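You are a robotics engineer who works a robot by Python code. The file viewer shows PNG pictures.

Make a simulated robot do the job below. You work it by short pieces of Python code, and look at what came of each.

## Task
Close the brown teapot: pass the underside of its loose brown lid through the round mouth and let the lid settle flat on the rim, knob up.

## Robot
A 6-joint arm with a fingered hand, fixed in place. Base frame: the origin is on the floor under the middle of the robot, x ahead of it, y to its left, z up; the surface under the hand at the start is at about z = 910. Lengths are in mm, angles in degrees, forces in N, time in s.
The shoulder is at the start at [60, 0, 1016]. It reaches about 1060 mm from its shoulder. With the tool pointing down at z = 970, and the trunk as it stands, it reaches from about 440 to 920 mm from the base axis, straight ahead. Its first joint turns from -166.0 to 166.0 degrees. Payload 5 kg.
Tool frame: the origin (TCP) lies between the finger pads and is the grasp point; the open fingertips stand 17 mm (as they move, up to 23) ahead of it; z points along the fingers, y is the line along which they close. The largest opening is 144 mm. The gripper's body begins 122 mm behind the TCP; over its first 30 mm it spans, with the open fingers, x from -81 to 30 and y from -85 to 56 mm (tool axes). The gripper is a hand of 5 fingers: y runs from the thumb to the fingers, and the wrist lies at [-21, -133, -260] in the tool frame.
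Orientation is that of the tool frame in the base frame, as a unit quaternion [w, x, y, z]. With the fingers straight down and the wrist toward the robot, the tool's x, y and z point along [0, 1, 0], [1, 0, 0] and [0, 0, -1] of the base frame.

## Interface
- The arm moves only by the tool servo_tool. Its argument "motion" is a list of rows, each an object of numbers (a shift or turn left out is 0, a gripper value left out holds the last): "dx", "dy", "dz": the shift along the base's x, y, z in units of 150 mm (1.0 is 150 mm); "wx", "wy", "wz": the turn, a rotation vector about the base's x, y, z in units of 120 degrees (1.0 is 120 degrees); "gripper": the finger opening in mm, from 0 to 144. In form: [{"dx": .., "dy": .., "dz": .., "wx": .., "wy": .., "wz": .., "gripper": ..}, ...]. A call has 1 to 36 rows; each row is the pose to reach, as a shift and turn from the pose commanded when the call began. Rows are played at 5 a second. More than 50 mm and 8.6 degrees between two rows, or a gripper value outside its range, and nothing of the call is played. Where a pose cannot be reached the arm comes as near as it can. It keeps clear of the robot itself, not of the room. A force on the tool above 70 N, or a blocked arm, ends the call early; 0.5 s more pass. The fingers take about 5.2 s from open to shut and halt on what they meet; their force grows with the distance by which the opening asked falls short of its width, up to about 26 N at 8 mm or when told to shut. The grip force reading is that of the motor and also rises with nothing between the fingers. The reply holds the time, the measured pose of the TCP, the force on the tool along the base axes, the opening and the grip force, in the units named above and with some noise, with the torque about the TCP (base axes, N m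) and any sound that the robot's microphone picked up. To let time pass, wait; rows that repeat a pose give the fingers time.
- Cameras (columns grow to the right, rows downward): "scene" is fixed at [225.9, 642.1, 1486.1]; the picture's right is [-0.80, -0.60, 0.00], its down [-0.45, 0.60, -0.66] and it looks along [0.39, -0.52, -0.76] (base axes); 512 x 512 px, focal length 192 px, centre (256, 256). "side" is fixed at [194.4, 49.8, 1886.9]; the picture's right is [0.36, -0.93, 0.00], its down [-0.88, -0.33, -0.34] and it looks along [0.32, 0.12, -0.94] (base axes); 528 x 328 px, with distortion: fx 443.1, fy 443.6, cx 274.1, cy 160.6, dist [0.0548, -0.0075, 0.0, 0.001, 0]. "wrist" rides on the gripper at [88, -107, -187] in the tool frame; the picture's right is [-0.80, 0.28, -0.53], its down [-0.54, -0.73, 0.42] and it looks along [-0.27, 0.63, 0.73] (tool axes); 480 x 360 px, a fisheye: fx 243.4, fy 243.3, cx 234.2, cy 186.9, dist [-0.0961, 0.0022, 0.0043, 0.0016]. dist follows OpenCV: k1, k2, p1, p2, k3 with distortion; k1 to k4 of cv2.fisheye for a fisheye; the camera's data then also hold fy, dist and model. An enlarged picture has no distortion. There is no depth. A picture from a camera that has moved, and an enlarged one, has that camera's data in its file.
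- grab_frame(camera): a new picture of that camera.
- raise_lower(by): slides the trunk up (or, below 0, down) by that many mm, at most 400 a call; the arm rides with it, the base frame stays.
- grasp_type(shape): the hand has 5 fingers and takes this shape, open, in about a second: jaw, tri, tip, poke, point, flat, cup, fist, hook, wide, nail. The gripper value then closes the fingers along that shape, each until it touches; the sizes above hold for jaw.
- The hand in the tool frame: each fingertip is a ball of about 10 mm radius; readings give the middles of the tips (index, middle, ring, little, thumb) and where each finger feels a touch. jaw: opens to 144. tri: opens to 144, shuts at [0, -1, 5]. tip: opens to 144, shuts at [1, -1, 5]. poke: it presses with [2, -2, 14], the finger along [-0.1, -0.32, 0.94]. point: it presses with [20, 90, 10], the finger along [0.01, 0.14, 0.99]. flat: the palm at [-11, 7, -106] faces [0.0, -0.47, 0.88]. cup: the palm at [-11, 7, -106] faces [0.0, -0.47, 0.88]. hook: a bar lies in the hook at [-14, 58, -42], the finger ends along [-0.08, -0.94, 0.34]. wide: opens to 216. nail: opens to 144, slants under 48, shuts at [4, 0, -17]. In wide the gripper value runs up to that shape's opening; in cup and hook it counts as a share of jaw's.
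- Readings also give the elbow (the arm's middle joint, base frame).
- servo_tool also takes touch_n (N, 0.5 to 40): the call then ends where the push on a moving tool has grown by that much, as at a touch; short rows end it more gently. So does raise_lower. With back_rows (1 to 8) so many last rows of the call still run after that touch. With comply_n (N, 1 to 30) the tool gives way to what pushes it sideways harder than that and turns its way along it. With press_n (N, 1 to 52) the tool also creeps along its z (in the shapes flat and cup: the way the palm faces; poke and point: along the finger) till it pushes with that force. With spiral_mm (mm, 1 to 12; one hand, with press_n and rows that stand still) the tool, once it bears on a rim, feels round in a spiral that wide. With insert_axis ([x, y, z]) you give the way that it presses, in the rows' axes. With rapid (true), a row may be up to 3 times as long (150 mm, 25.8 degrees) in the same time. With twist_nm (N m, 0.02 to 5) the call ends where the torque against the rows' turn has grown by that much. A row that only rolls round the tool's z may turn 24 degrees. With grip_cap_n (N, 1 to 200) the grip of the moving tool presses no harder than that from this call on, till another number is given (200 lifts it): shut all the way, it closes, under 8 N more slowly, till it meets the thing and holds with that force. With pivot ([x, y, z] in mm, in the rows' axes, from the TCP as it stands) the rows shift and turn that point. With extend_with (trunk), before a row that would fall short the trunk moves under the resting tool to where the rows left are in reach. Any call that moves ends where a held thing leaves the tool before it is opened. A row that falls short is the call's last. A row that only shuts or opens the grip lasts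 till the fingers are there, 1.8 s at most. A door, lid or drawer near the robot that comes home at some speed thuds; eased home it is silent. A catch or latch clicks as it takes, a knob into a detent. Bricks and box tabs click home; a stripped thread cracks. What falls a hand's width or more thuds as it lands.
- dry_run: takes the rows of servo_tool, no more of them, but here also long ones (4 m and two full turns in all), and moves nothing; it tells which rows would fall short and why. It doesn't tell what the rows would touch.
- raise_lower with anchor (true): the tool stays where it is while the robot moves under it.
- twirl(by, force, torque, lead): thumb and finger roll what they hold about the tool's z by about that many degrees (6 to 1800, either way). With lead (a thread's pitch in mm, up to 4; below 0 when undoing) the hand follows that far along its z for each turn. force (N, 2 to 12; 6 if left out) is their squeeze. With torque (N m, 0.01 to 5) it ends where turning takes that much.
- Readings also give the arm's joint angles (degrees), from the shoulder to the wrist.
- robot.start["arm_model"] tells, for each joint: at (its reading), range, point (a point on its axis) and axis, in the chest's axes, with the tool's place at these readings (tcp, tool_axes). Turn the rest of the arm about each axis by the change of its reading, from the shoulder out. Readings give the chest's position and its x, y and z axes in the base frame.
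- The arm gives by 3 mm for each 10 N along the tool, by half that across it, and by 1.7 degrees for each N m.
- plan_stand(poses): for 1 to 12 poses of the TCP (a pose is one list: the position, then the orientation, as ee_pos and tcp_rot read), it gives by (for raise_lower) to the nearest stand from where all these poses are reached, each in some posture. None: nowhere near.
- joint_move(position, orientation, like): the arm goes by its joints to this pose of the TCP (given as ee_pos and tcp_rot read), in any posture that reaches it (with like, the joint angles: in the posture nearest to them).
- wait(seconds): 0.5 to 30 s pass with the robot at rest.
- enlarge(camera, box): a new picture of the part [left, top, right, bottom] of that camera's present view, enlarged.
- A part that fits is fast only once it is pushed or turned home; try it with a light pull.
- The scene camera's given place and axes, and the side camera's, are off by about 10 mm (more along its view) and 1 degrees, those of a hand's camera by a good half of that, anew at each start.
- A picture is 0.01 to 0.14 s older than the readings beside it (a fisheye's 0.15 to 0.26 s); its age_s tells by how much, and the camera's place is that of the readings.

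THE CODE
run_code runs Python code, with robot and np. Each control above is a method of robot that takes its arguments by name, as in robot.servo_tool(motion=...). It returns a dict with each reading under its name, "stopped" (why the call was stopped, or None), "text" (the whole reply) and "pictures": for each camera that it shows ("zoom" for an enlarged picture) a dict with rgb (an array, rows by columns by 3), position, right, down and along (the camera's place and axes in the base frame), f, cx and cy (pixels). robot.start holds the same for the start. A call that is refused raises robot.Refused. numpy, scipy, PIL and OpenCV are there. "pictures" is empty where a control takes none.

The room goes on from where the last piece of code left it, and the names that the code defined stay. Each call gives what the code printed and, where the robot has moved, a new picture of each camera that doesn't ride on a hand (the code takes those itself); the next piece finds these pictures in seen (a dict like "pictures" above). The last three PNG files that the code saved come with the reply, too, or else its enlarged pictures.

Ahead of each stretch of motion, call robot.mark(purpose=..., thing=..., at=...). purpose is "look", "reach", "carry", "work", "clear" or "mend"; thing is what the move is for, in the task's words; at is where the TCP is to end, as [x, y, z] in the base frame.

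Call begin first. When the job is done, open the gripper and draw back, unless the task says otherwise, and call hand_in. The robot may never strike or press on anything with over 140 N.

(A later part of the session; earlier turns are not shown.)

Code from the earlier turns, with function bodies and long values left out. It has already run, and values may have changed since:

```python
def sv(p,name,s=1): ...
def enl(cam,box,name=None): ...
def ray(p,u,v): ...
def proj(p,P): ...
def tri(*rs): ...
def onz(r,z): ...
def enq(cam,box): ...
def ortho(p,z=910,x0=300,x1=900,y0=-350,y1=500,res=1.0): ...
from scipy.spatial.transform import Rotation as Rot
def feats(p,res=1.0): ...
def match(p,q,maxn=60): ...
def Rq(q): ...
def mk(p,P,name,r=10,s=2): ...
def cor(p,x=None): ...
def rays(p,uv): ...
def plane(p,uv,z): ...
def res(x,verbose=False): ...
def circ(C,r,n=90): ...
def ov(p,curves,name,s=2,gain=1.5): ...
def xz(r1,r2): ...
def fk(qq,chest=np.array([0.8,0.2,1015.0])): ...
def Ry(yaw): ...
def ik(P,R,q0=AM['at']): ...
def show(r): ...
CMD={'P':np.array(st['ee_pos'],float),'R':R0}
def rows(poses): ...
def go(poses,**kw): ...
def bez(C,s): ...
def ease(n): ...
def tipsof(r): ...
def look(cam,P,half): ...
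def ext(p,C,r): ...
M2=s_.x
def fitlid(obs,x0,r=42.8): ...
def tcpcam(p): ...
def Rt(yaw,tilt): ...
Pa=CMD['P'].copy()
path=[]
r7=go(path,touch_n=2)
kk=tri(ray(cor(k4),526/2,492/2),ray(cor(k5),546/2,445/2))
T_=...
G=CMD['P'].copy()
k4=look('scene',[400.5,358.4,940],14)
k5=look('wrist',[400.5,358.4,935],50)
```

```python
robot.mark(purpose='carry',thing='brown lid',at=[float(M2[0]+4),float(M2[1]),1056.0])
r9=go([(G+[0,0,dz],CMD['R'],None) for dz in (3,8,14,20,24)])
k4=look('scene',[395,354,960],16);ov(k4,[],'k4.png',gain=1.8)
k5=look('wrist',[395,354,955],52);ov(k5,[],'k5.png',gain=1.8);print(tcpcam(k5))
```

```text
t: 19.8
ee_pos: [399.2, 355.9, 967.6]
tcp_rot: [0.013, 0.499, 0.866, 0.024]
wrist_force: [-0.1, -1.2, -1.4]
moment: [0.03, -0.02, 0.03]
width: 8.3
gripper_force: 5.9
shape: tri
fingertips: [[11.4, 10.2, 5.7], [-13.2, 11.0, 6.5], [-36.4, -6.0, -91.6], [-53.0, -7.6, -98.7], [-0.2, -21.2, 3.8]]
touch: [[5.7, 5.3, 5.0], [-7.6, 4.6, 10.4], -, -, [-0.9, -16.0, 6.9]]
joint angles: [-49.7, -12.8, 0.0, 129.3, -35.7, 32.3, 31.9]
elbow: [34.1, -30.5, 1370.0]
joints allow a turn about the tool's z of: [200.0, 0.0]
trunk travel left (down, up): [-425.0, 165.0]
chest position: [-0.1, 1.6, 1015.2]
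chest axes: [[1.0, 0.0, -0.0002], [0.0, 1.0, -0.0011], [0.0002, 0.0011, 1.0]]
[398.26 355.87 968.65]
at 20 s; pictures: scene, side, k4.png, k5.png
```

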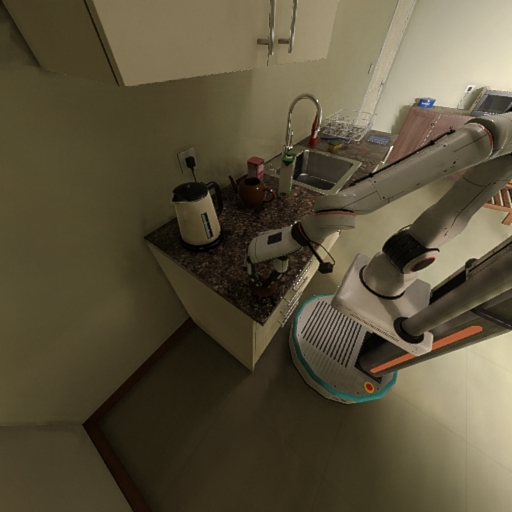

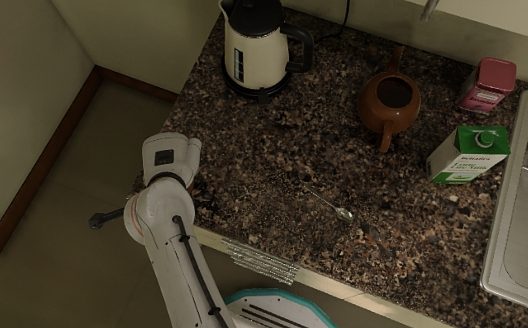

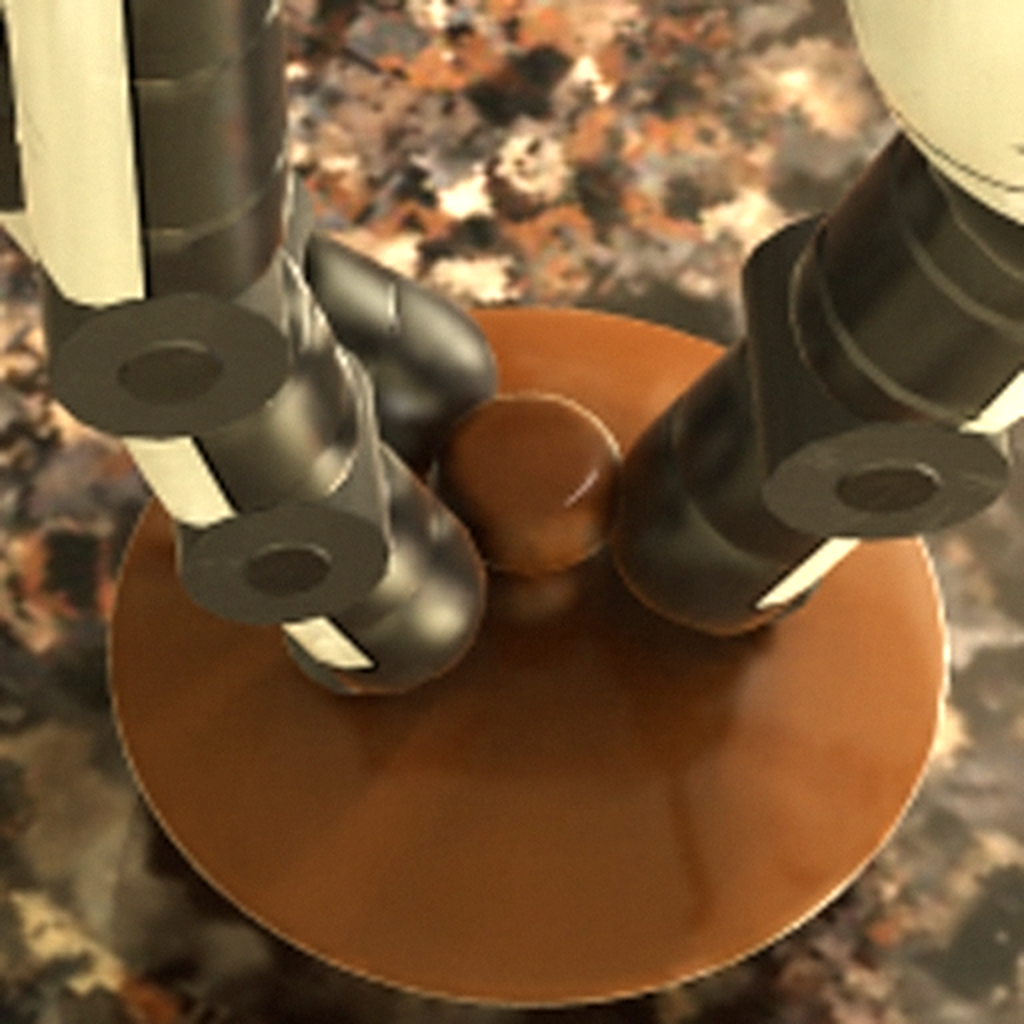

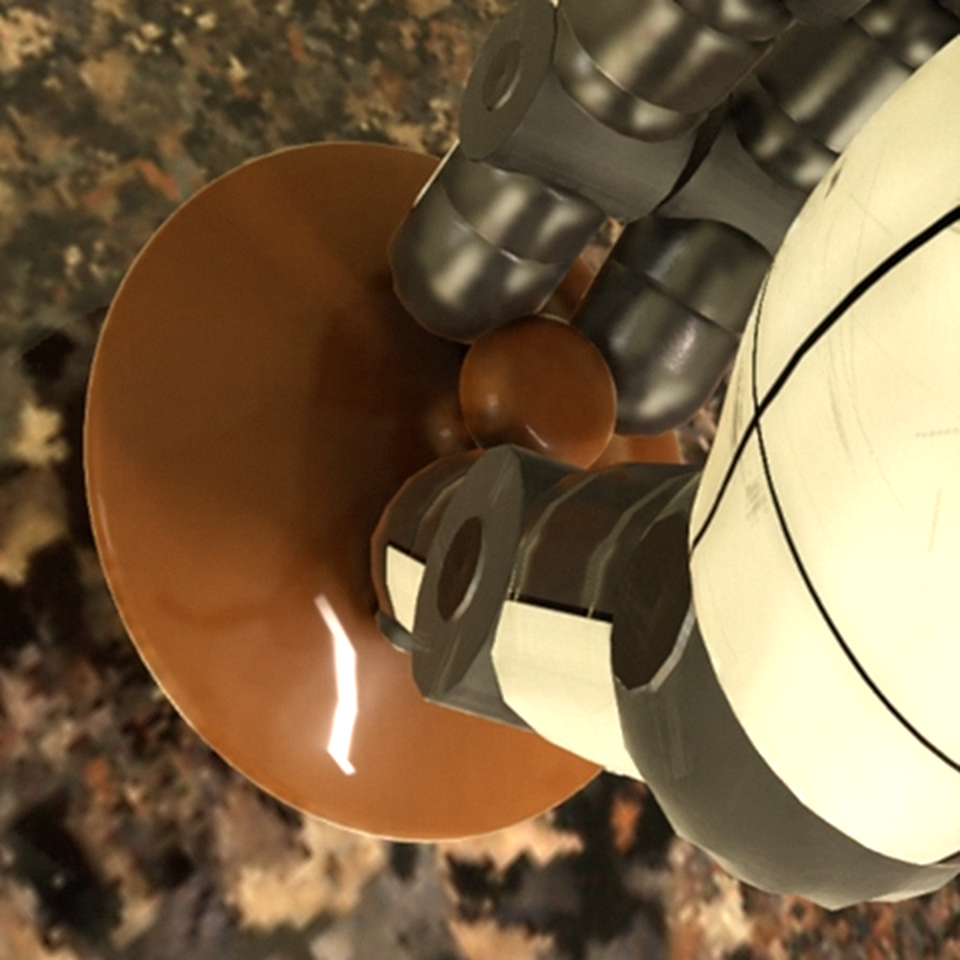

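```python
xl,n=fitlid([(k4,[(155,498),(118,580),(108,650),(135,780),(200,875),(300,950),(420,995),(540,1006),(680,985),(800,925),(900,820),(948,665),(920,540),(725,350),(630,317),(540,307),(475,309)]),
 (k5,[(438,156),(340,141),(240,163),(150,240),(100,340),(85,450),(105,580),(160,695),(240,775),(330,826),(425,842),(520,820),(600,770),(680,460),(594,275)])],[395,355,940,0,0])
kk=tri(ray(cor(k4),531/2,485/2),ray(cor(k5),537/2,396/2));print(kk)
n2=kk[0]-xl[:3];print(np.linalg.norm(n2),n2/np.linalg.norm(n2));n2/=np.linalg.norm(n2)
print('n tool',CMD['R'].inv().apply(n),CMD['R'].inv().apply(n2))
tcp=(tcpcam(k5)+np.array(r9['ee_pos']))/2
print(CMD['P'],tcp,'lid in tool',CMD['R'].inv().apply(xl[:3]-tcp))
```

```text
lid [393.42 355.3  940.41   0.78   2.33] n [ 0.04 -0.01  1.  ] tilt 2.4588040904389863 rms 1.0489603327644215
(array([395.18, 354.78, 966.39]), [np.float64(1.2083623607429335), np.float64(1.2083623607428782)])
26.04297584028722 [ 0.07 -0.02  1.  ]
n tool [-0.03  0.08 -1.  ] [-0.05  0.1  -0.99]
[400.3 355.8 969.6] [398.73 355.88 968.12] lid in tool [ 2.14 -6.33 27.42]
at 20 s; pictures: none, as the robot has not moved
```

```python
from scipy.spatial.transform import Slerp
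nt=CMD['R'].inv().apply((n+n2)/2);nt/=np.linalg.norm(nt)
lt=CMD['R'].inv().apply(xl[:3]-tcp)
def level(R,nt):
    v=R.apply(nt);ax=np.cross(v,[0,0,1]);return Rot.from_rotvec(ax/np.linalg.norm(ax)*np.arccos(v[2]))*R
Rp=level(Rt(0,-3),nt)
off=CMD['P']-tcp
Hp=np.array([M2[0],M2[1],1050])-Rp.apply(lt)+off*0.7
Pa=CMD['P'].copy();sl=Slerp([0,1],Rot.concatenate([CMD['R'],Rp]))
path=[(bez([Pa,Pa+[10,-12,105],[Hp[0]-70,Hp[1]+80,Hp[2]+22],Hp],s),sl(s),None) for s in ease(26)]
print(np.array([p[0] for p in path]))
dr=robot.dry_run(motion=rows(path))['text'];print(dr)
if 'every row is in reach' in dr:
    r10=go(path)
    k4=look('scene',[M2[0],M2[1],1040],18);k5=look('wrist',[M2[0],M2[1],1035],62);k3=look('side',[M2[0],M2[1],1040],35)
    cs=[circ(M2,41,60),circ([M2[0],M2[1],1050],42.8,60)]
    ov(k4,cs,'k4.png',gain=1.6);ov(k5,cs,'k5.png',gain=1.6);ov(k3,cs,'k3.png',gain=1.8);print(tcpcam(k5))
```

```text
[[ 400.44  355.63  970.96]
 [ 401.01  354.96  974.84]
 [ 402.39  353.34  980.89]
 [ 405.11  350.18  988.72]
 [ 409.74  344.82  997.89]
 [ 416.81  336.63 1007.95]
 [ 426.76  325.15 1018.47]
 [ 439.82  310.09 1029.04]
 [ 456.04  291.4  1039.31]
 [ 475.24  269.27 1048.95]
 [ 497.06  244.16 1057.72]
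 [ 520.94  216.68 1065.41]
 [ 546.19  187.63 1071.91]
 [ 572.04  157.9  1077.15]
 [ 597.68  128.43 1081.12]
 [ 622.34  100.08 1083.86]
 [ 645.34   73.67 1085.49]
 [ 666.1    49.83 1086.13]
 [ 684.24   29.01 1085.96]
 [ 699.52   11.47 1085.17]
 [ 711.92   -2.74 1083.97]
 [ 721.54  -13.76 1082.58]
 [ 728.6   -21.84 1081.21]
 [ 733.39  -27.32 1080.05]
 [ 736.16  -30.5  1079.26]
 [ 737.08  -31.55 1078.98]]
every row is in reach
fingertips at the last pose, as now bent (base frame): [[747.0, -19.0, 1073.0], [748.0, -44.0, 1074.0], [722.0, -63.0, 1171.0], [720.0, -80.0, 1178.0], [715.0, -32.0, 1073.0]]
t: 26.1
ee_pos: [736.5, -31.7, 1078.5]
tcp_rot: [0.047, 0.705, 0.707, 0.016]
wrist_force: [0.6, -0.5, -0.1]
moment: [-0.02, -0.01, -0.02]
width: 7.6
gripper_force: 5.9
shape: tri
fingertips: [[12.5, 9.2, 6.1], [-13.2, 11.0, 6.5], [-35.3, -5.5, -92.4], [-51.8, -6.8, -100.0], [0.8, -22.5, 4.7]]
touch: [[4.9, 4.4, 4.9], [-7.0, 5.0, 9.6], -, -, [-1.0, -15.2, 7.1]]
joint angles: [4.7, 11.6, 0.0, 87.6, -9.5, 44.7, -18.5]
elbow: [169.1, -8.9, 1357.8]
joints allow a turn about the tool's z of: [110.0, -90.0]
trunk travel left (down, up): [-425.0, 165.0]
chest position: [1.3, 0.8, 1014.9]
chest axes: [[1.0, 0.0, -0.0011], [0.0, 1.0, -0.0003], [0.0011, 0.0003, 1.0]]
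[ 736.54  -33.18 1079.77]
at 26 s; pictures: scene, side, k4.png, k5.png, k3.png
```

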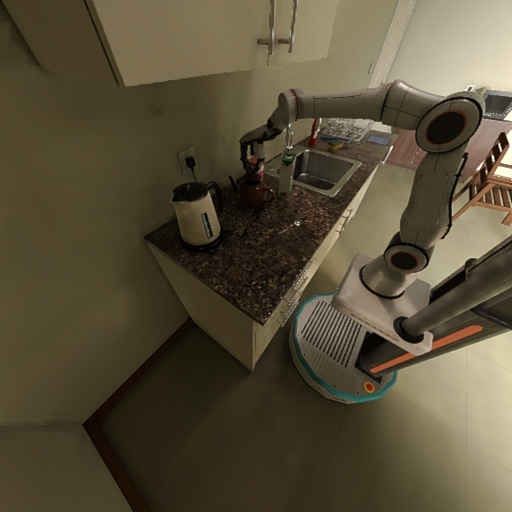

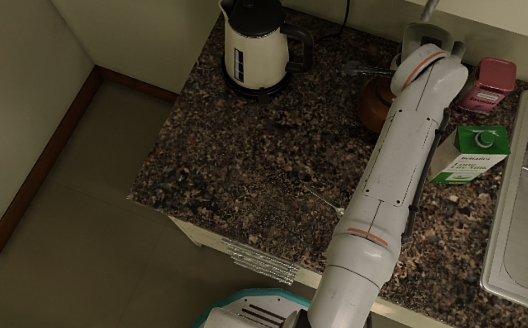

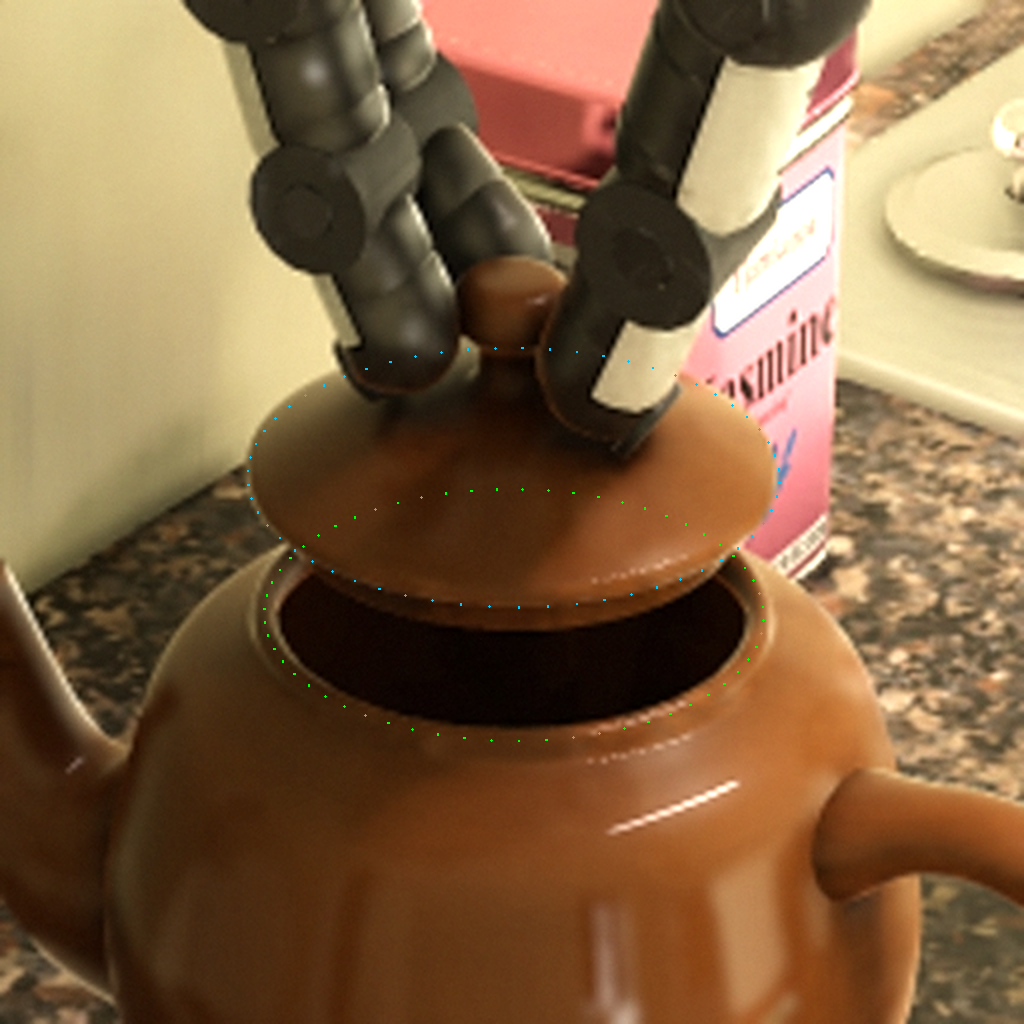

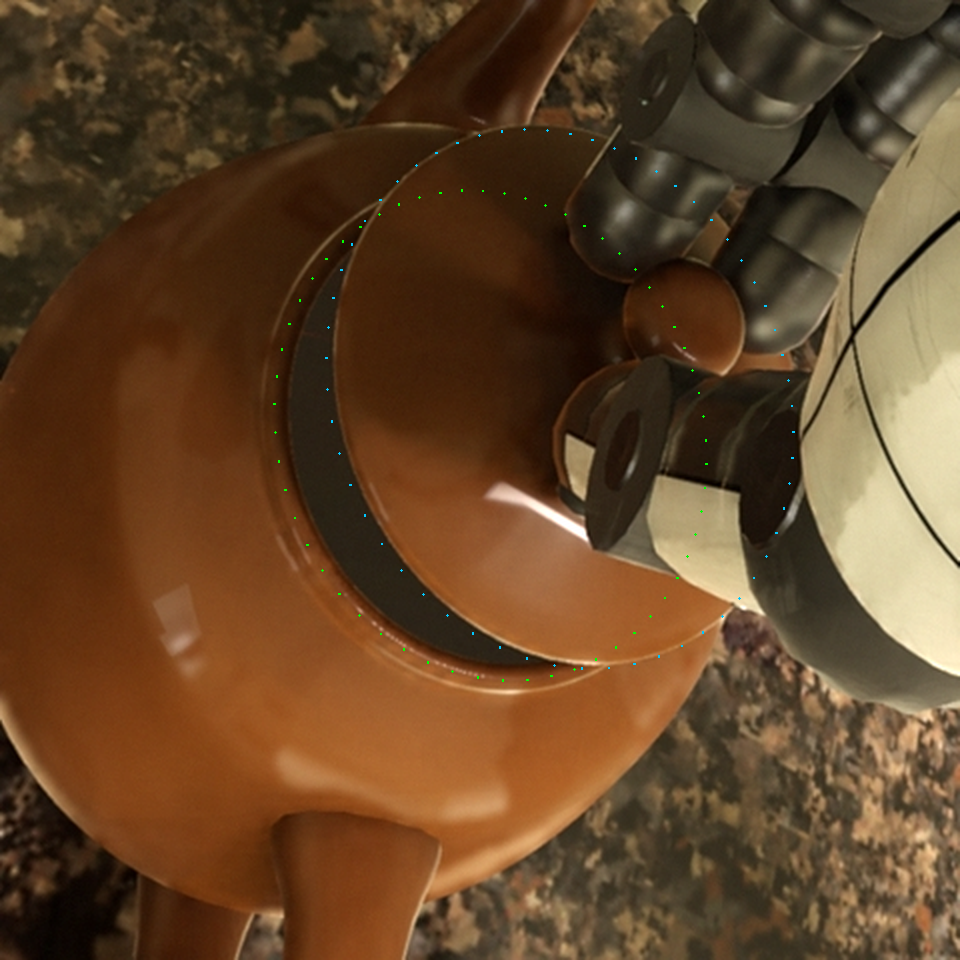

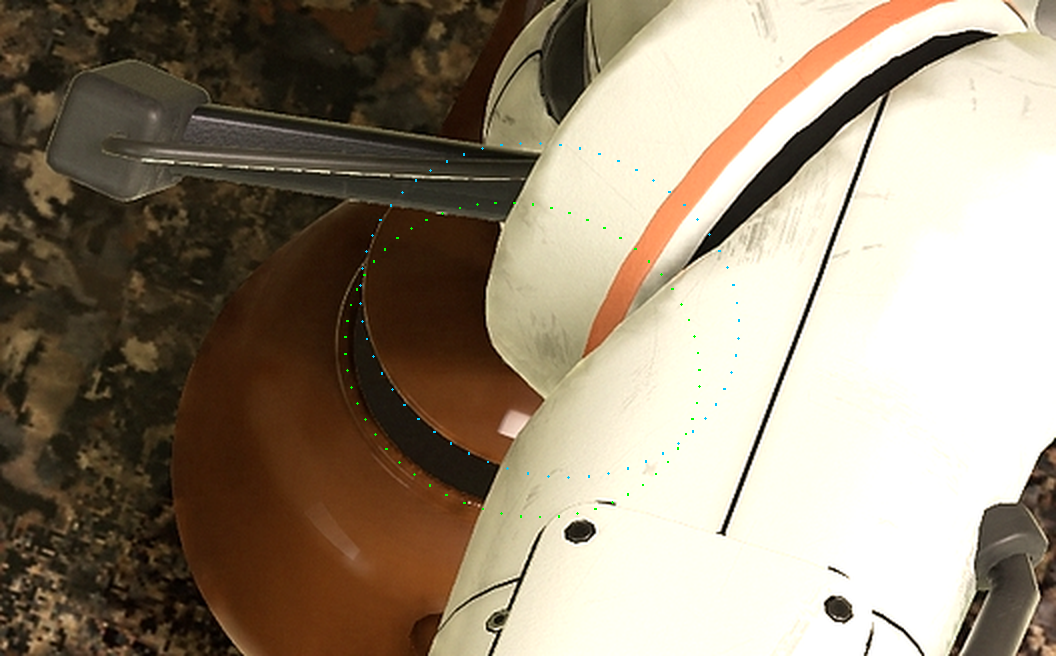

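```python
xl,n=fitlid([(k4,[(335,371),(270,417),(250,465),(270,525),(330,572),(410,598),(510,607),(620,596),(700,570),(760,522),(777,470),(750,415),(690,378)]),
 (k5,[(610,137),(540,125),(470,134),(400,180),(355,250),(336,340),(345,435),(380,520),(440,600),(520,650),(600,663),(680,645),(730,607),(790,360),(722,220)]),
 (k3,[(390,208),(370,255),(365,305),(378,360),(410,410),(460,448),(497,463)])],[732,-31,1050,0,0],r=42.6)
kk=tri(ray(cor(k4),514/2,305/2),ray(cor(k5),684/2,320/2));print(kk, kk[0]-xl[:3])
xm,nm=fitlid([(k4,[(300,560),(266,615),(290,672),(360,714),(440,734),(515,739),(600,732),(690,703),(745,660),(760,615),(735,560)]),
 (k5,[(345,240),(300,305),(277,400),(285,490),(322,570),(380,635),(450,672),(520,680),(570,670)]),
 (k3,[(356,290),(346,340),(356,400),(390,453),(430,485),(470,503)])],[732,-31,1026,0,0],r=41)
print(xl[:3]-xm[:3])
```

```text
lid [ 733.08  -31.03 1050.16   -0.76   -1.05] n [-0.02  0.01  1.  ] tilt 1.2962247020487234 rms 0.40370946166306143
(array([ 733.05,  -31.4 , 1076.92]), [np.float64(0.367733096394748), np.float64(0.3677330963945699)]) [-0.04 -0.37 26.76]
lid [ 732.09  -30.54 1025.9     0.59    1.41] n [ 0.02 -0.01  1.  ] tilt 1.5248597017365908 rms 0.23837202264211554
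[ 0.99 -0.49 24.26]
at 26 s; pictures: none, as the robot has not moved
```

```python
Pa=CMD['P'].copy()
path=[(Pa+np.array([-1.0*s,0.6*s,-dz]),Rp,None) for s,dz in ((0.5,2.5),(1,6.5),(1,10),(1,13),(1,15.5),(1,18),(1,20),(1,21.5),(1,23),(1,24.5))]
robot.mark(purpose='carry',thing='brown lid',at=[float(x) for x in path[-3][0]])
r11=go(path,touch_n=2)
k4=look('scene',[M2[0],M2[1],1040],18);k5=look('wrist',[M2[0],M2[1],1035],62)
cs=[circ([M2[0],M2[1],1030],42.6,60)]
ov(k4,cs,'k4.png',gain=1.6);ov(k5,cs,'k5.png',gain=1.6);print(tcpcam(k5))
```

```text
t: 28.8
ee_pos: [735.8, -30.5, 1057.1]
tcp_rot: [0.047, 0.705, 0.707, 0.016]
wrist_force: [0.2, 1.4, 0.9]
moment: [0.03, -0.01, 0.01]
width: 7.6
gripper_force: 5.6
shape: tri
fingertips: [[12.5, 9.2, 6.1], [-13.2, 11.0, 6.5], [-35.3, -5.5, -92.4], [-51.8, -6.8, -100.0], [0.3, -22.0, 4.1]]
touch: [[5.1, 4.6, 6.6], [-6.9, 4.9, 11.3], -, -, [-1.8, -14.7, 7.0]]
joint angles: [4.6, 11.7, 0.0, 90.4, -8.5, 41.2, -17.4]
elbow: [169.8, -8.0, 1353.3]
joints allow a turn about the tool's z of: [110.0, -90.0]
trunk travel left (down, up): [-425.0, 165.0]
chest position: [1.4, 0.9, 1014.9]
chest axes: [[1.0, 0.0, -0.0012], [0.0, 1.0, -0.0004], [0.0012, 0.0004, 1.0]]
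stopped in row 10: the force on the tool changed by as much as was asked; the commanded pose now lies on the row's line, as far along as the tool got
[ 736.95  -29.85 1058.25]
at 29 s; pictures: scene, side, k4.png, k5.png
```

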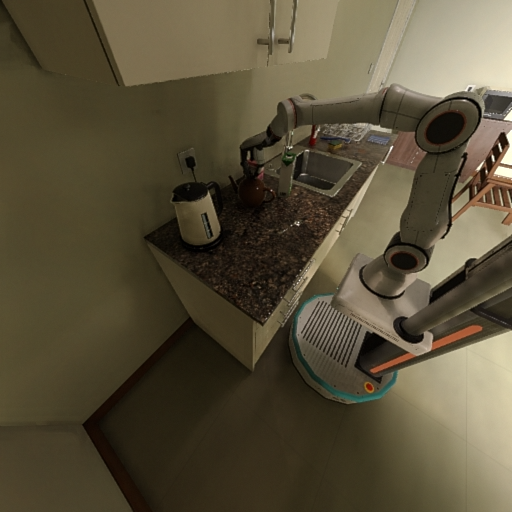

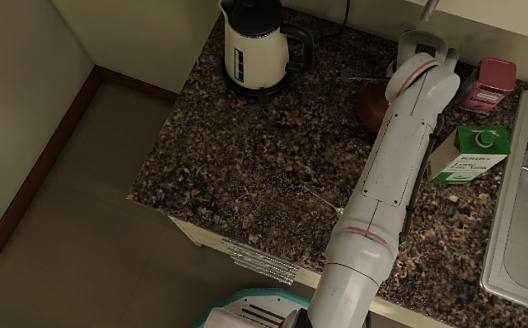

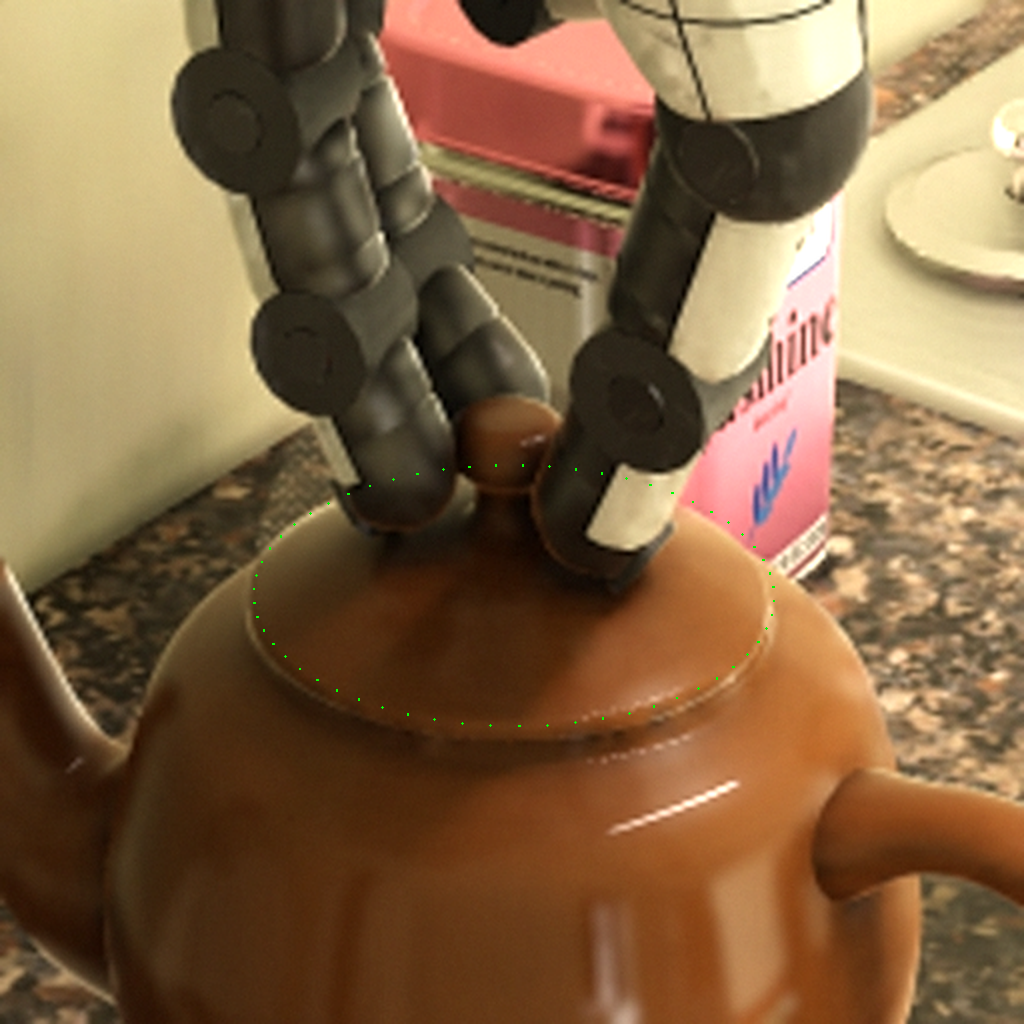

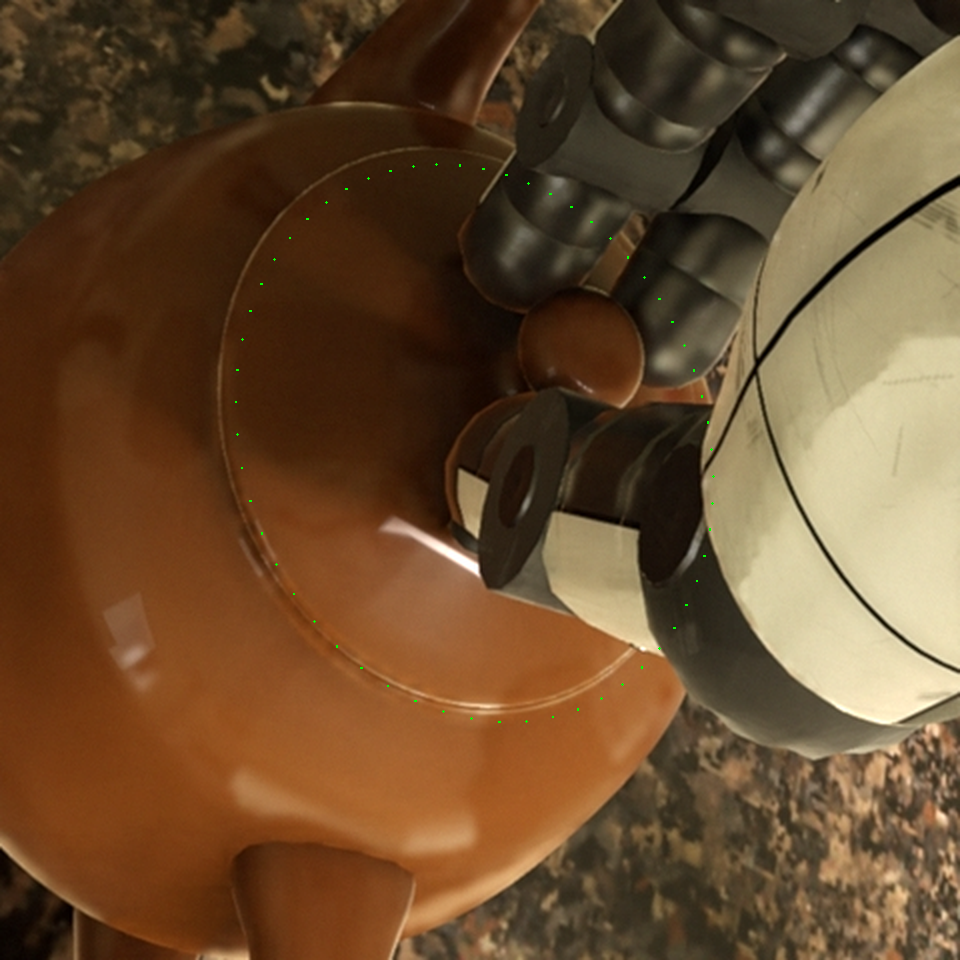

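```python
Pa=CMD['P'].copy();Rr_=CMD['R']
E=np.array([590,25,1112.])
robot.mark(purpose='clear',thing='brown lid',at=[float(x) for x in E])
r12=go([(Pa,Rr_,42)])
if r12['width']>35:
    path=[(bez([Pa,Pa+[-2,0,45],Pa+[-5,2,52],E],s),Rr_,42) for s in ease(14)]
    print(np.array([p[0] for p in path]))
    r13=go(path)
k4=look('scene',[M2[0],M2[1],1010],22);k3=look('side',[M2[0],M2[1],1020],35);k5=look('wrist',[M2[0],M2[1],1020],62)
cs=[circ([M2[0],M2[1],1028.5],42.6,60)]
ov(k4,cs,'k4.png',gain=1.6);ov(k3,cs,'k3.png',gain=1.8);ov(k5,cs,'k5.png',gain=1.6)
```

```text
t: 30.4
ee_pos: [735.5, -30.9, 1056.9]
tcp_rot: [0.047, 0.705, 0.707, 0.016]
wrist_force: [-0.4, 0.2, -0.9]
mean force: [0.31, 0.31, 0.23]
moment: [0.0, 0.02, 0.01]
width: 40.0
gripper_force: 0.2
shape: tri
fingertips: [[13.4, 31.2, 6.5], [-13.4, 31.0, 5.9], [-34.8, -9.9, -78.9], [-51.7, -12.0, -88.1], [0.3, -32.7, 4.8]]
joint angles: [4.6, 11.8, 0.0, 90.4, -8.5, 41.3, -17.5]
elbow: [169.8, -8.0, 1353.3]
joints allow a turn about the tool's z of: [110.0, -90.0]
trunk travel left (down, up): [-425.0, 165.0]
chest position: [1.4, 0.8, 1014.9]
chest axes: [[1.0, 0.0, -0.0011], [0.0, 1.0, -0.0003], [0.0011, 0.0003, 1.0]]
[[ 735.71  -30.5  1059.04]
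 [ 735.44  -30.47 1064.23]
 [ 734.82  -30.33 1071.51]
 [ 733.43  -29.88 1079.65]
 [ 730.41  -28.76 1087.61]
 [ 724.63  -26.55 1094.64]
 [ 714.95  -22.81 1100.34]
 [ 700.55  -17.26 1104.6 ]
 [ 681.4    -9.89 1107.58]
 [ 658.56   -1.13 1109.53]
 [ 634.34    8.12 1110.75]
 [ 612.15   16.57 1111.47]
 [ 596.07   22.69 1111.87]
 [ 590.     25.   1112.  ]]
t: 33.7
ee_pos: [589.6, 25.4, 1112.9]
tcp_rot: [0.047, 0.705, 0.707, 0.017]
wrist_force: [0.4, -0.6, -0.3]
moment: [0.02, 0.0, 0.02]
width: 40.0
gripper_force: 0.0
shape: tri
fingertips: [[13.4, 31.2, 6.5], [-13.4, 31.0, 5.9], [-34.8, -9.9, -78.9], [-51.7, -12.0, -88.1], [0.3, -32.7, 4.8]]
joint angles: [-2.1, -12.8, 0.0, 109.3, -17.5, 48.0, -8.9]
elbow: [19.1, 0.5, 1371.8]
joints allow a turn about the tool's z of: [130.0, -110.0]
trunk travel left (down, up): [-425.0, 165.0]
chest position: [0.0, 0.6, 1014.8]
chest axes: [[1.0, 0.0, -0.0006], [0.0, 1.0, -0.0004], [0.0006, 0.0004, 1.0]]
at 34 s; pictures: scene, side, k4.png, k3.png, k5.png
```

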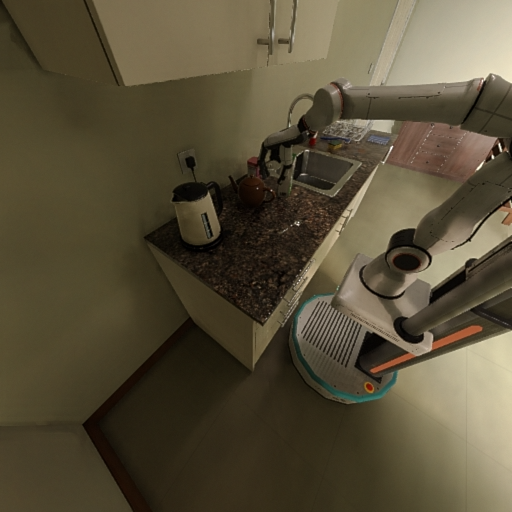

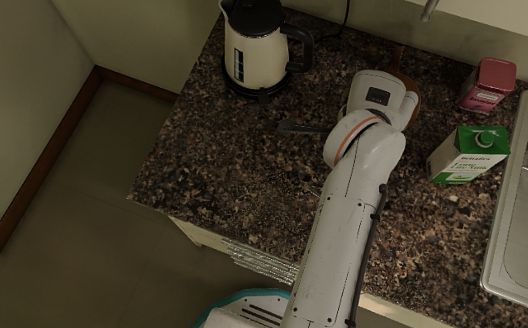

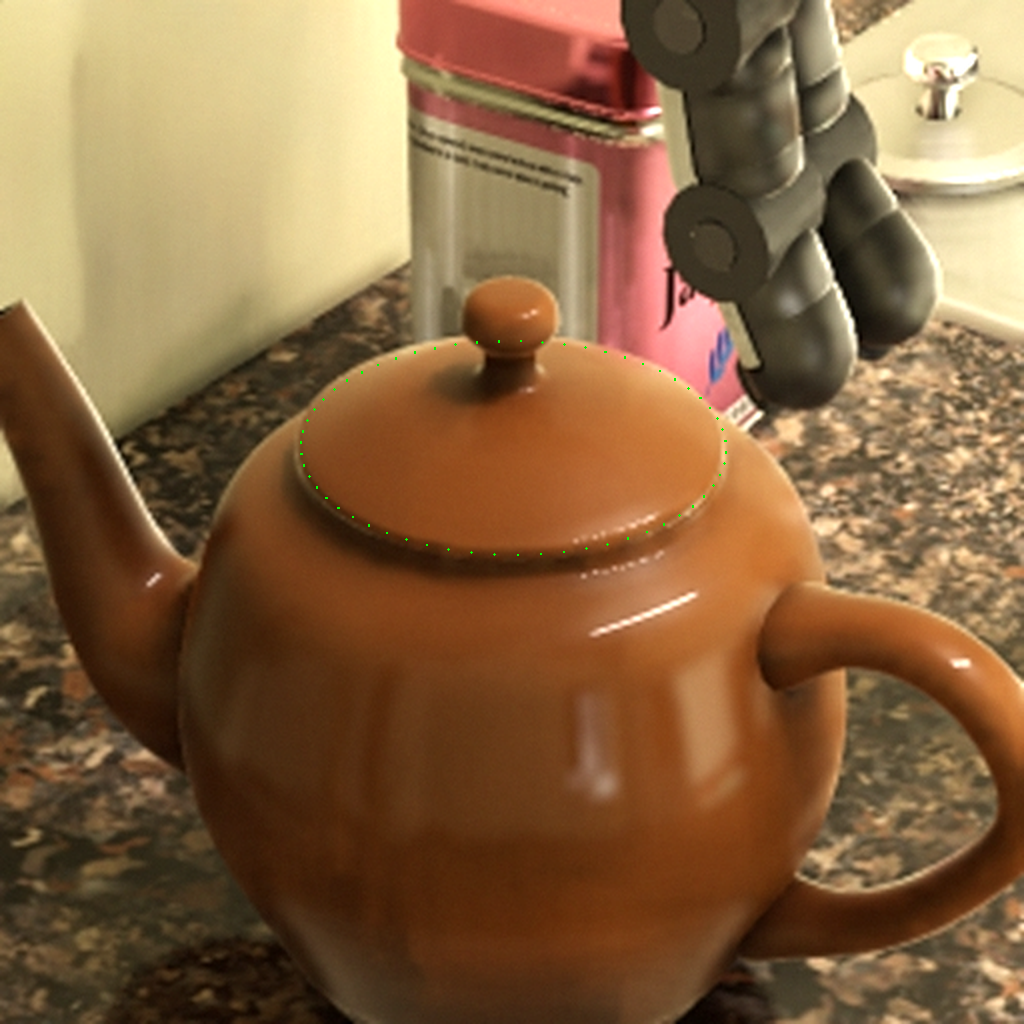

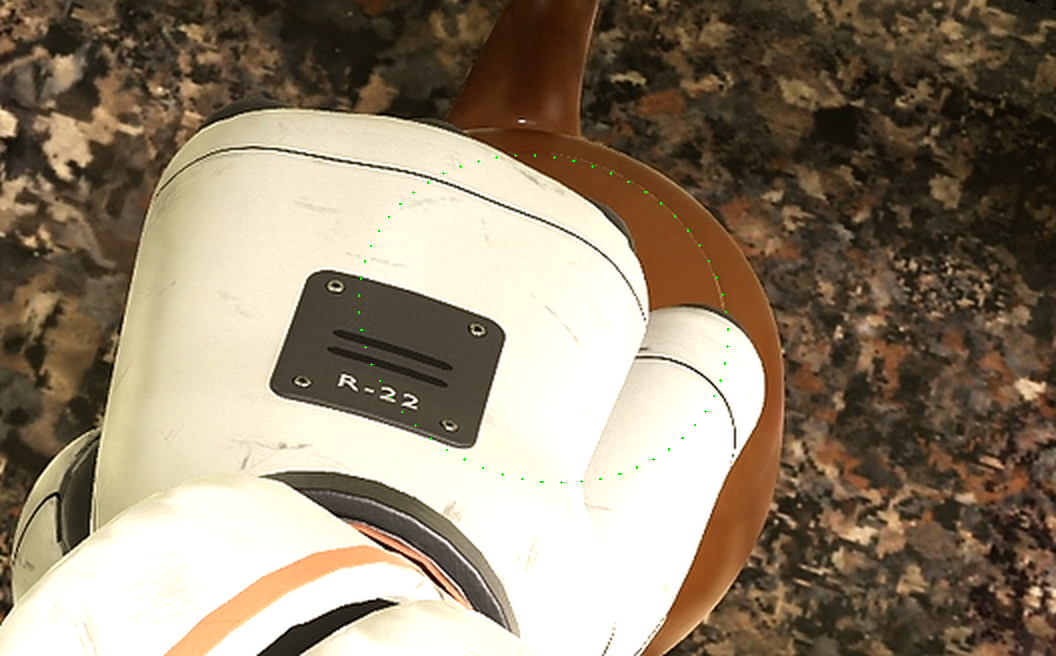

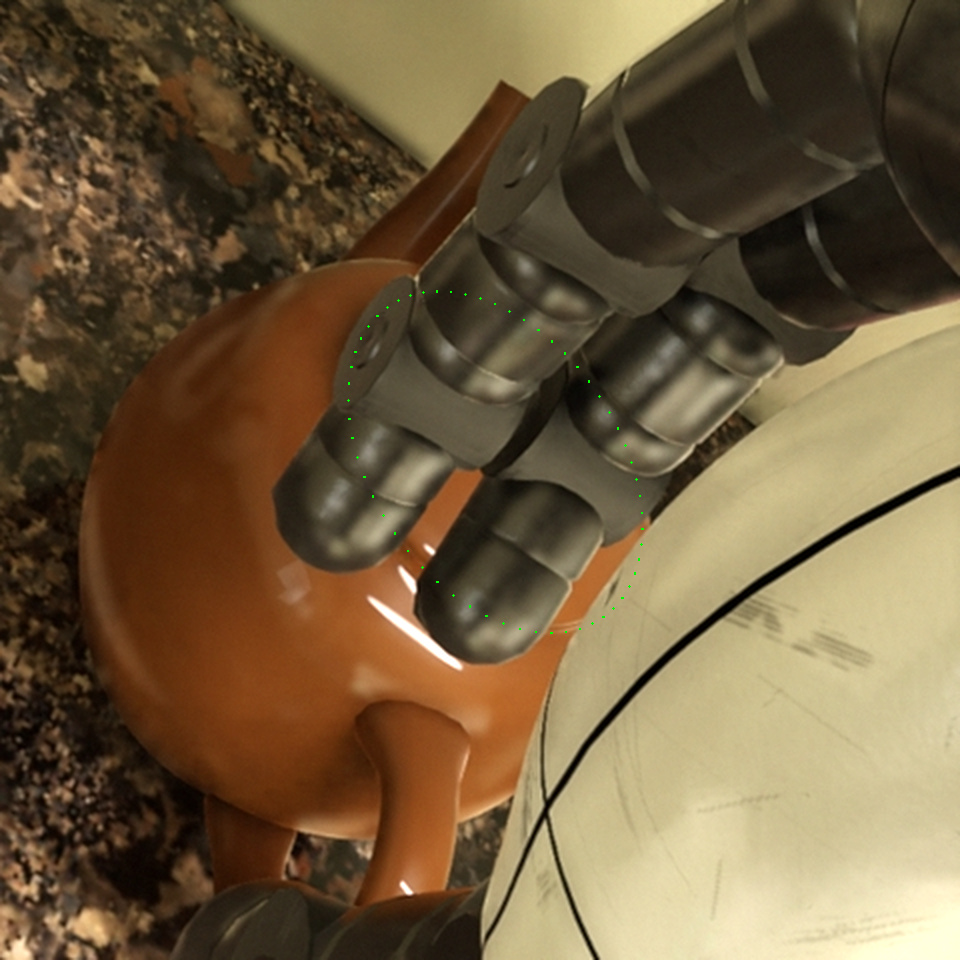

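Request:
hand_in()

```text
Handed in.
```

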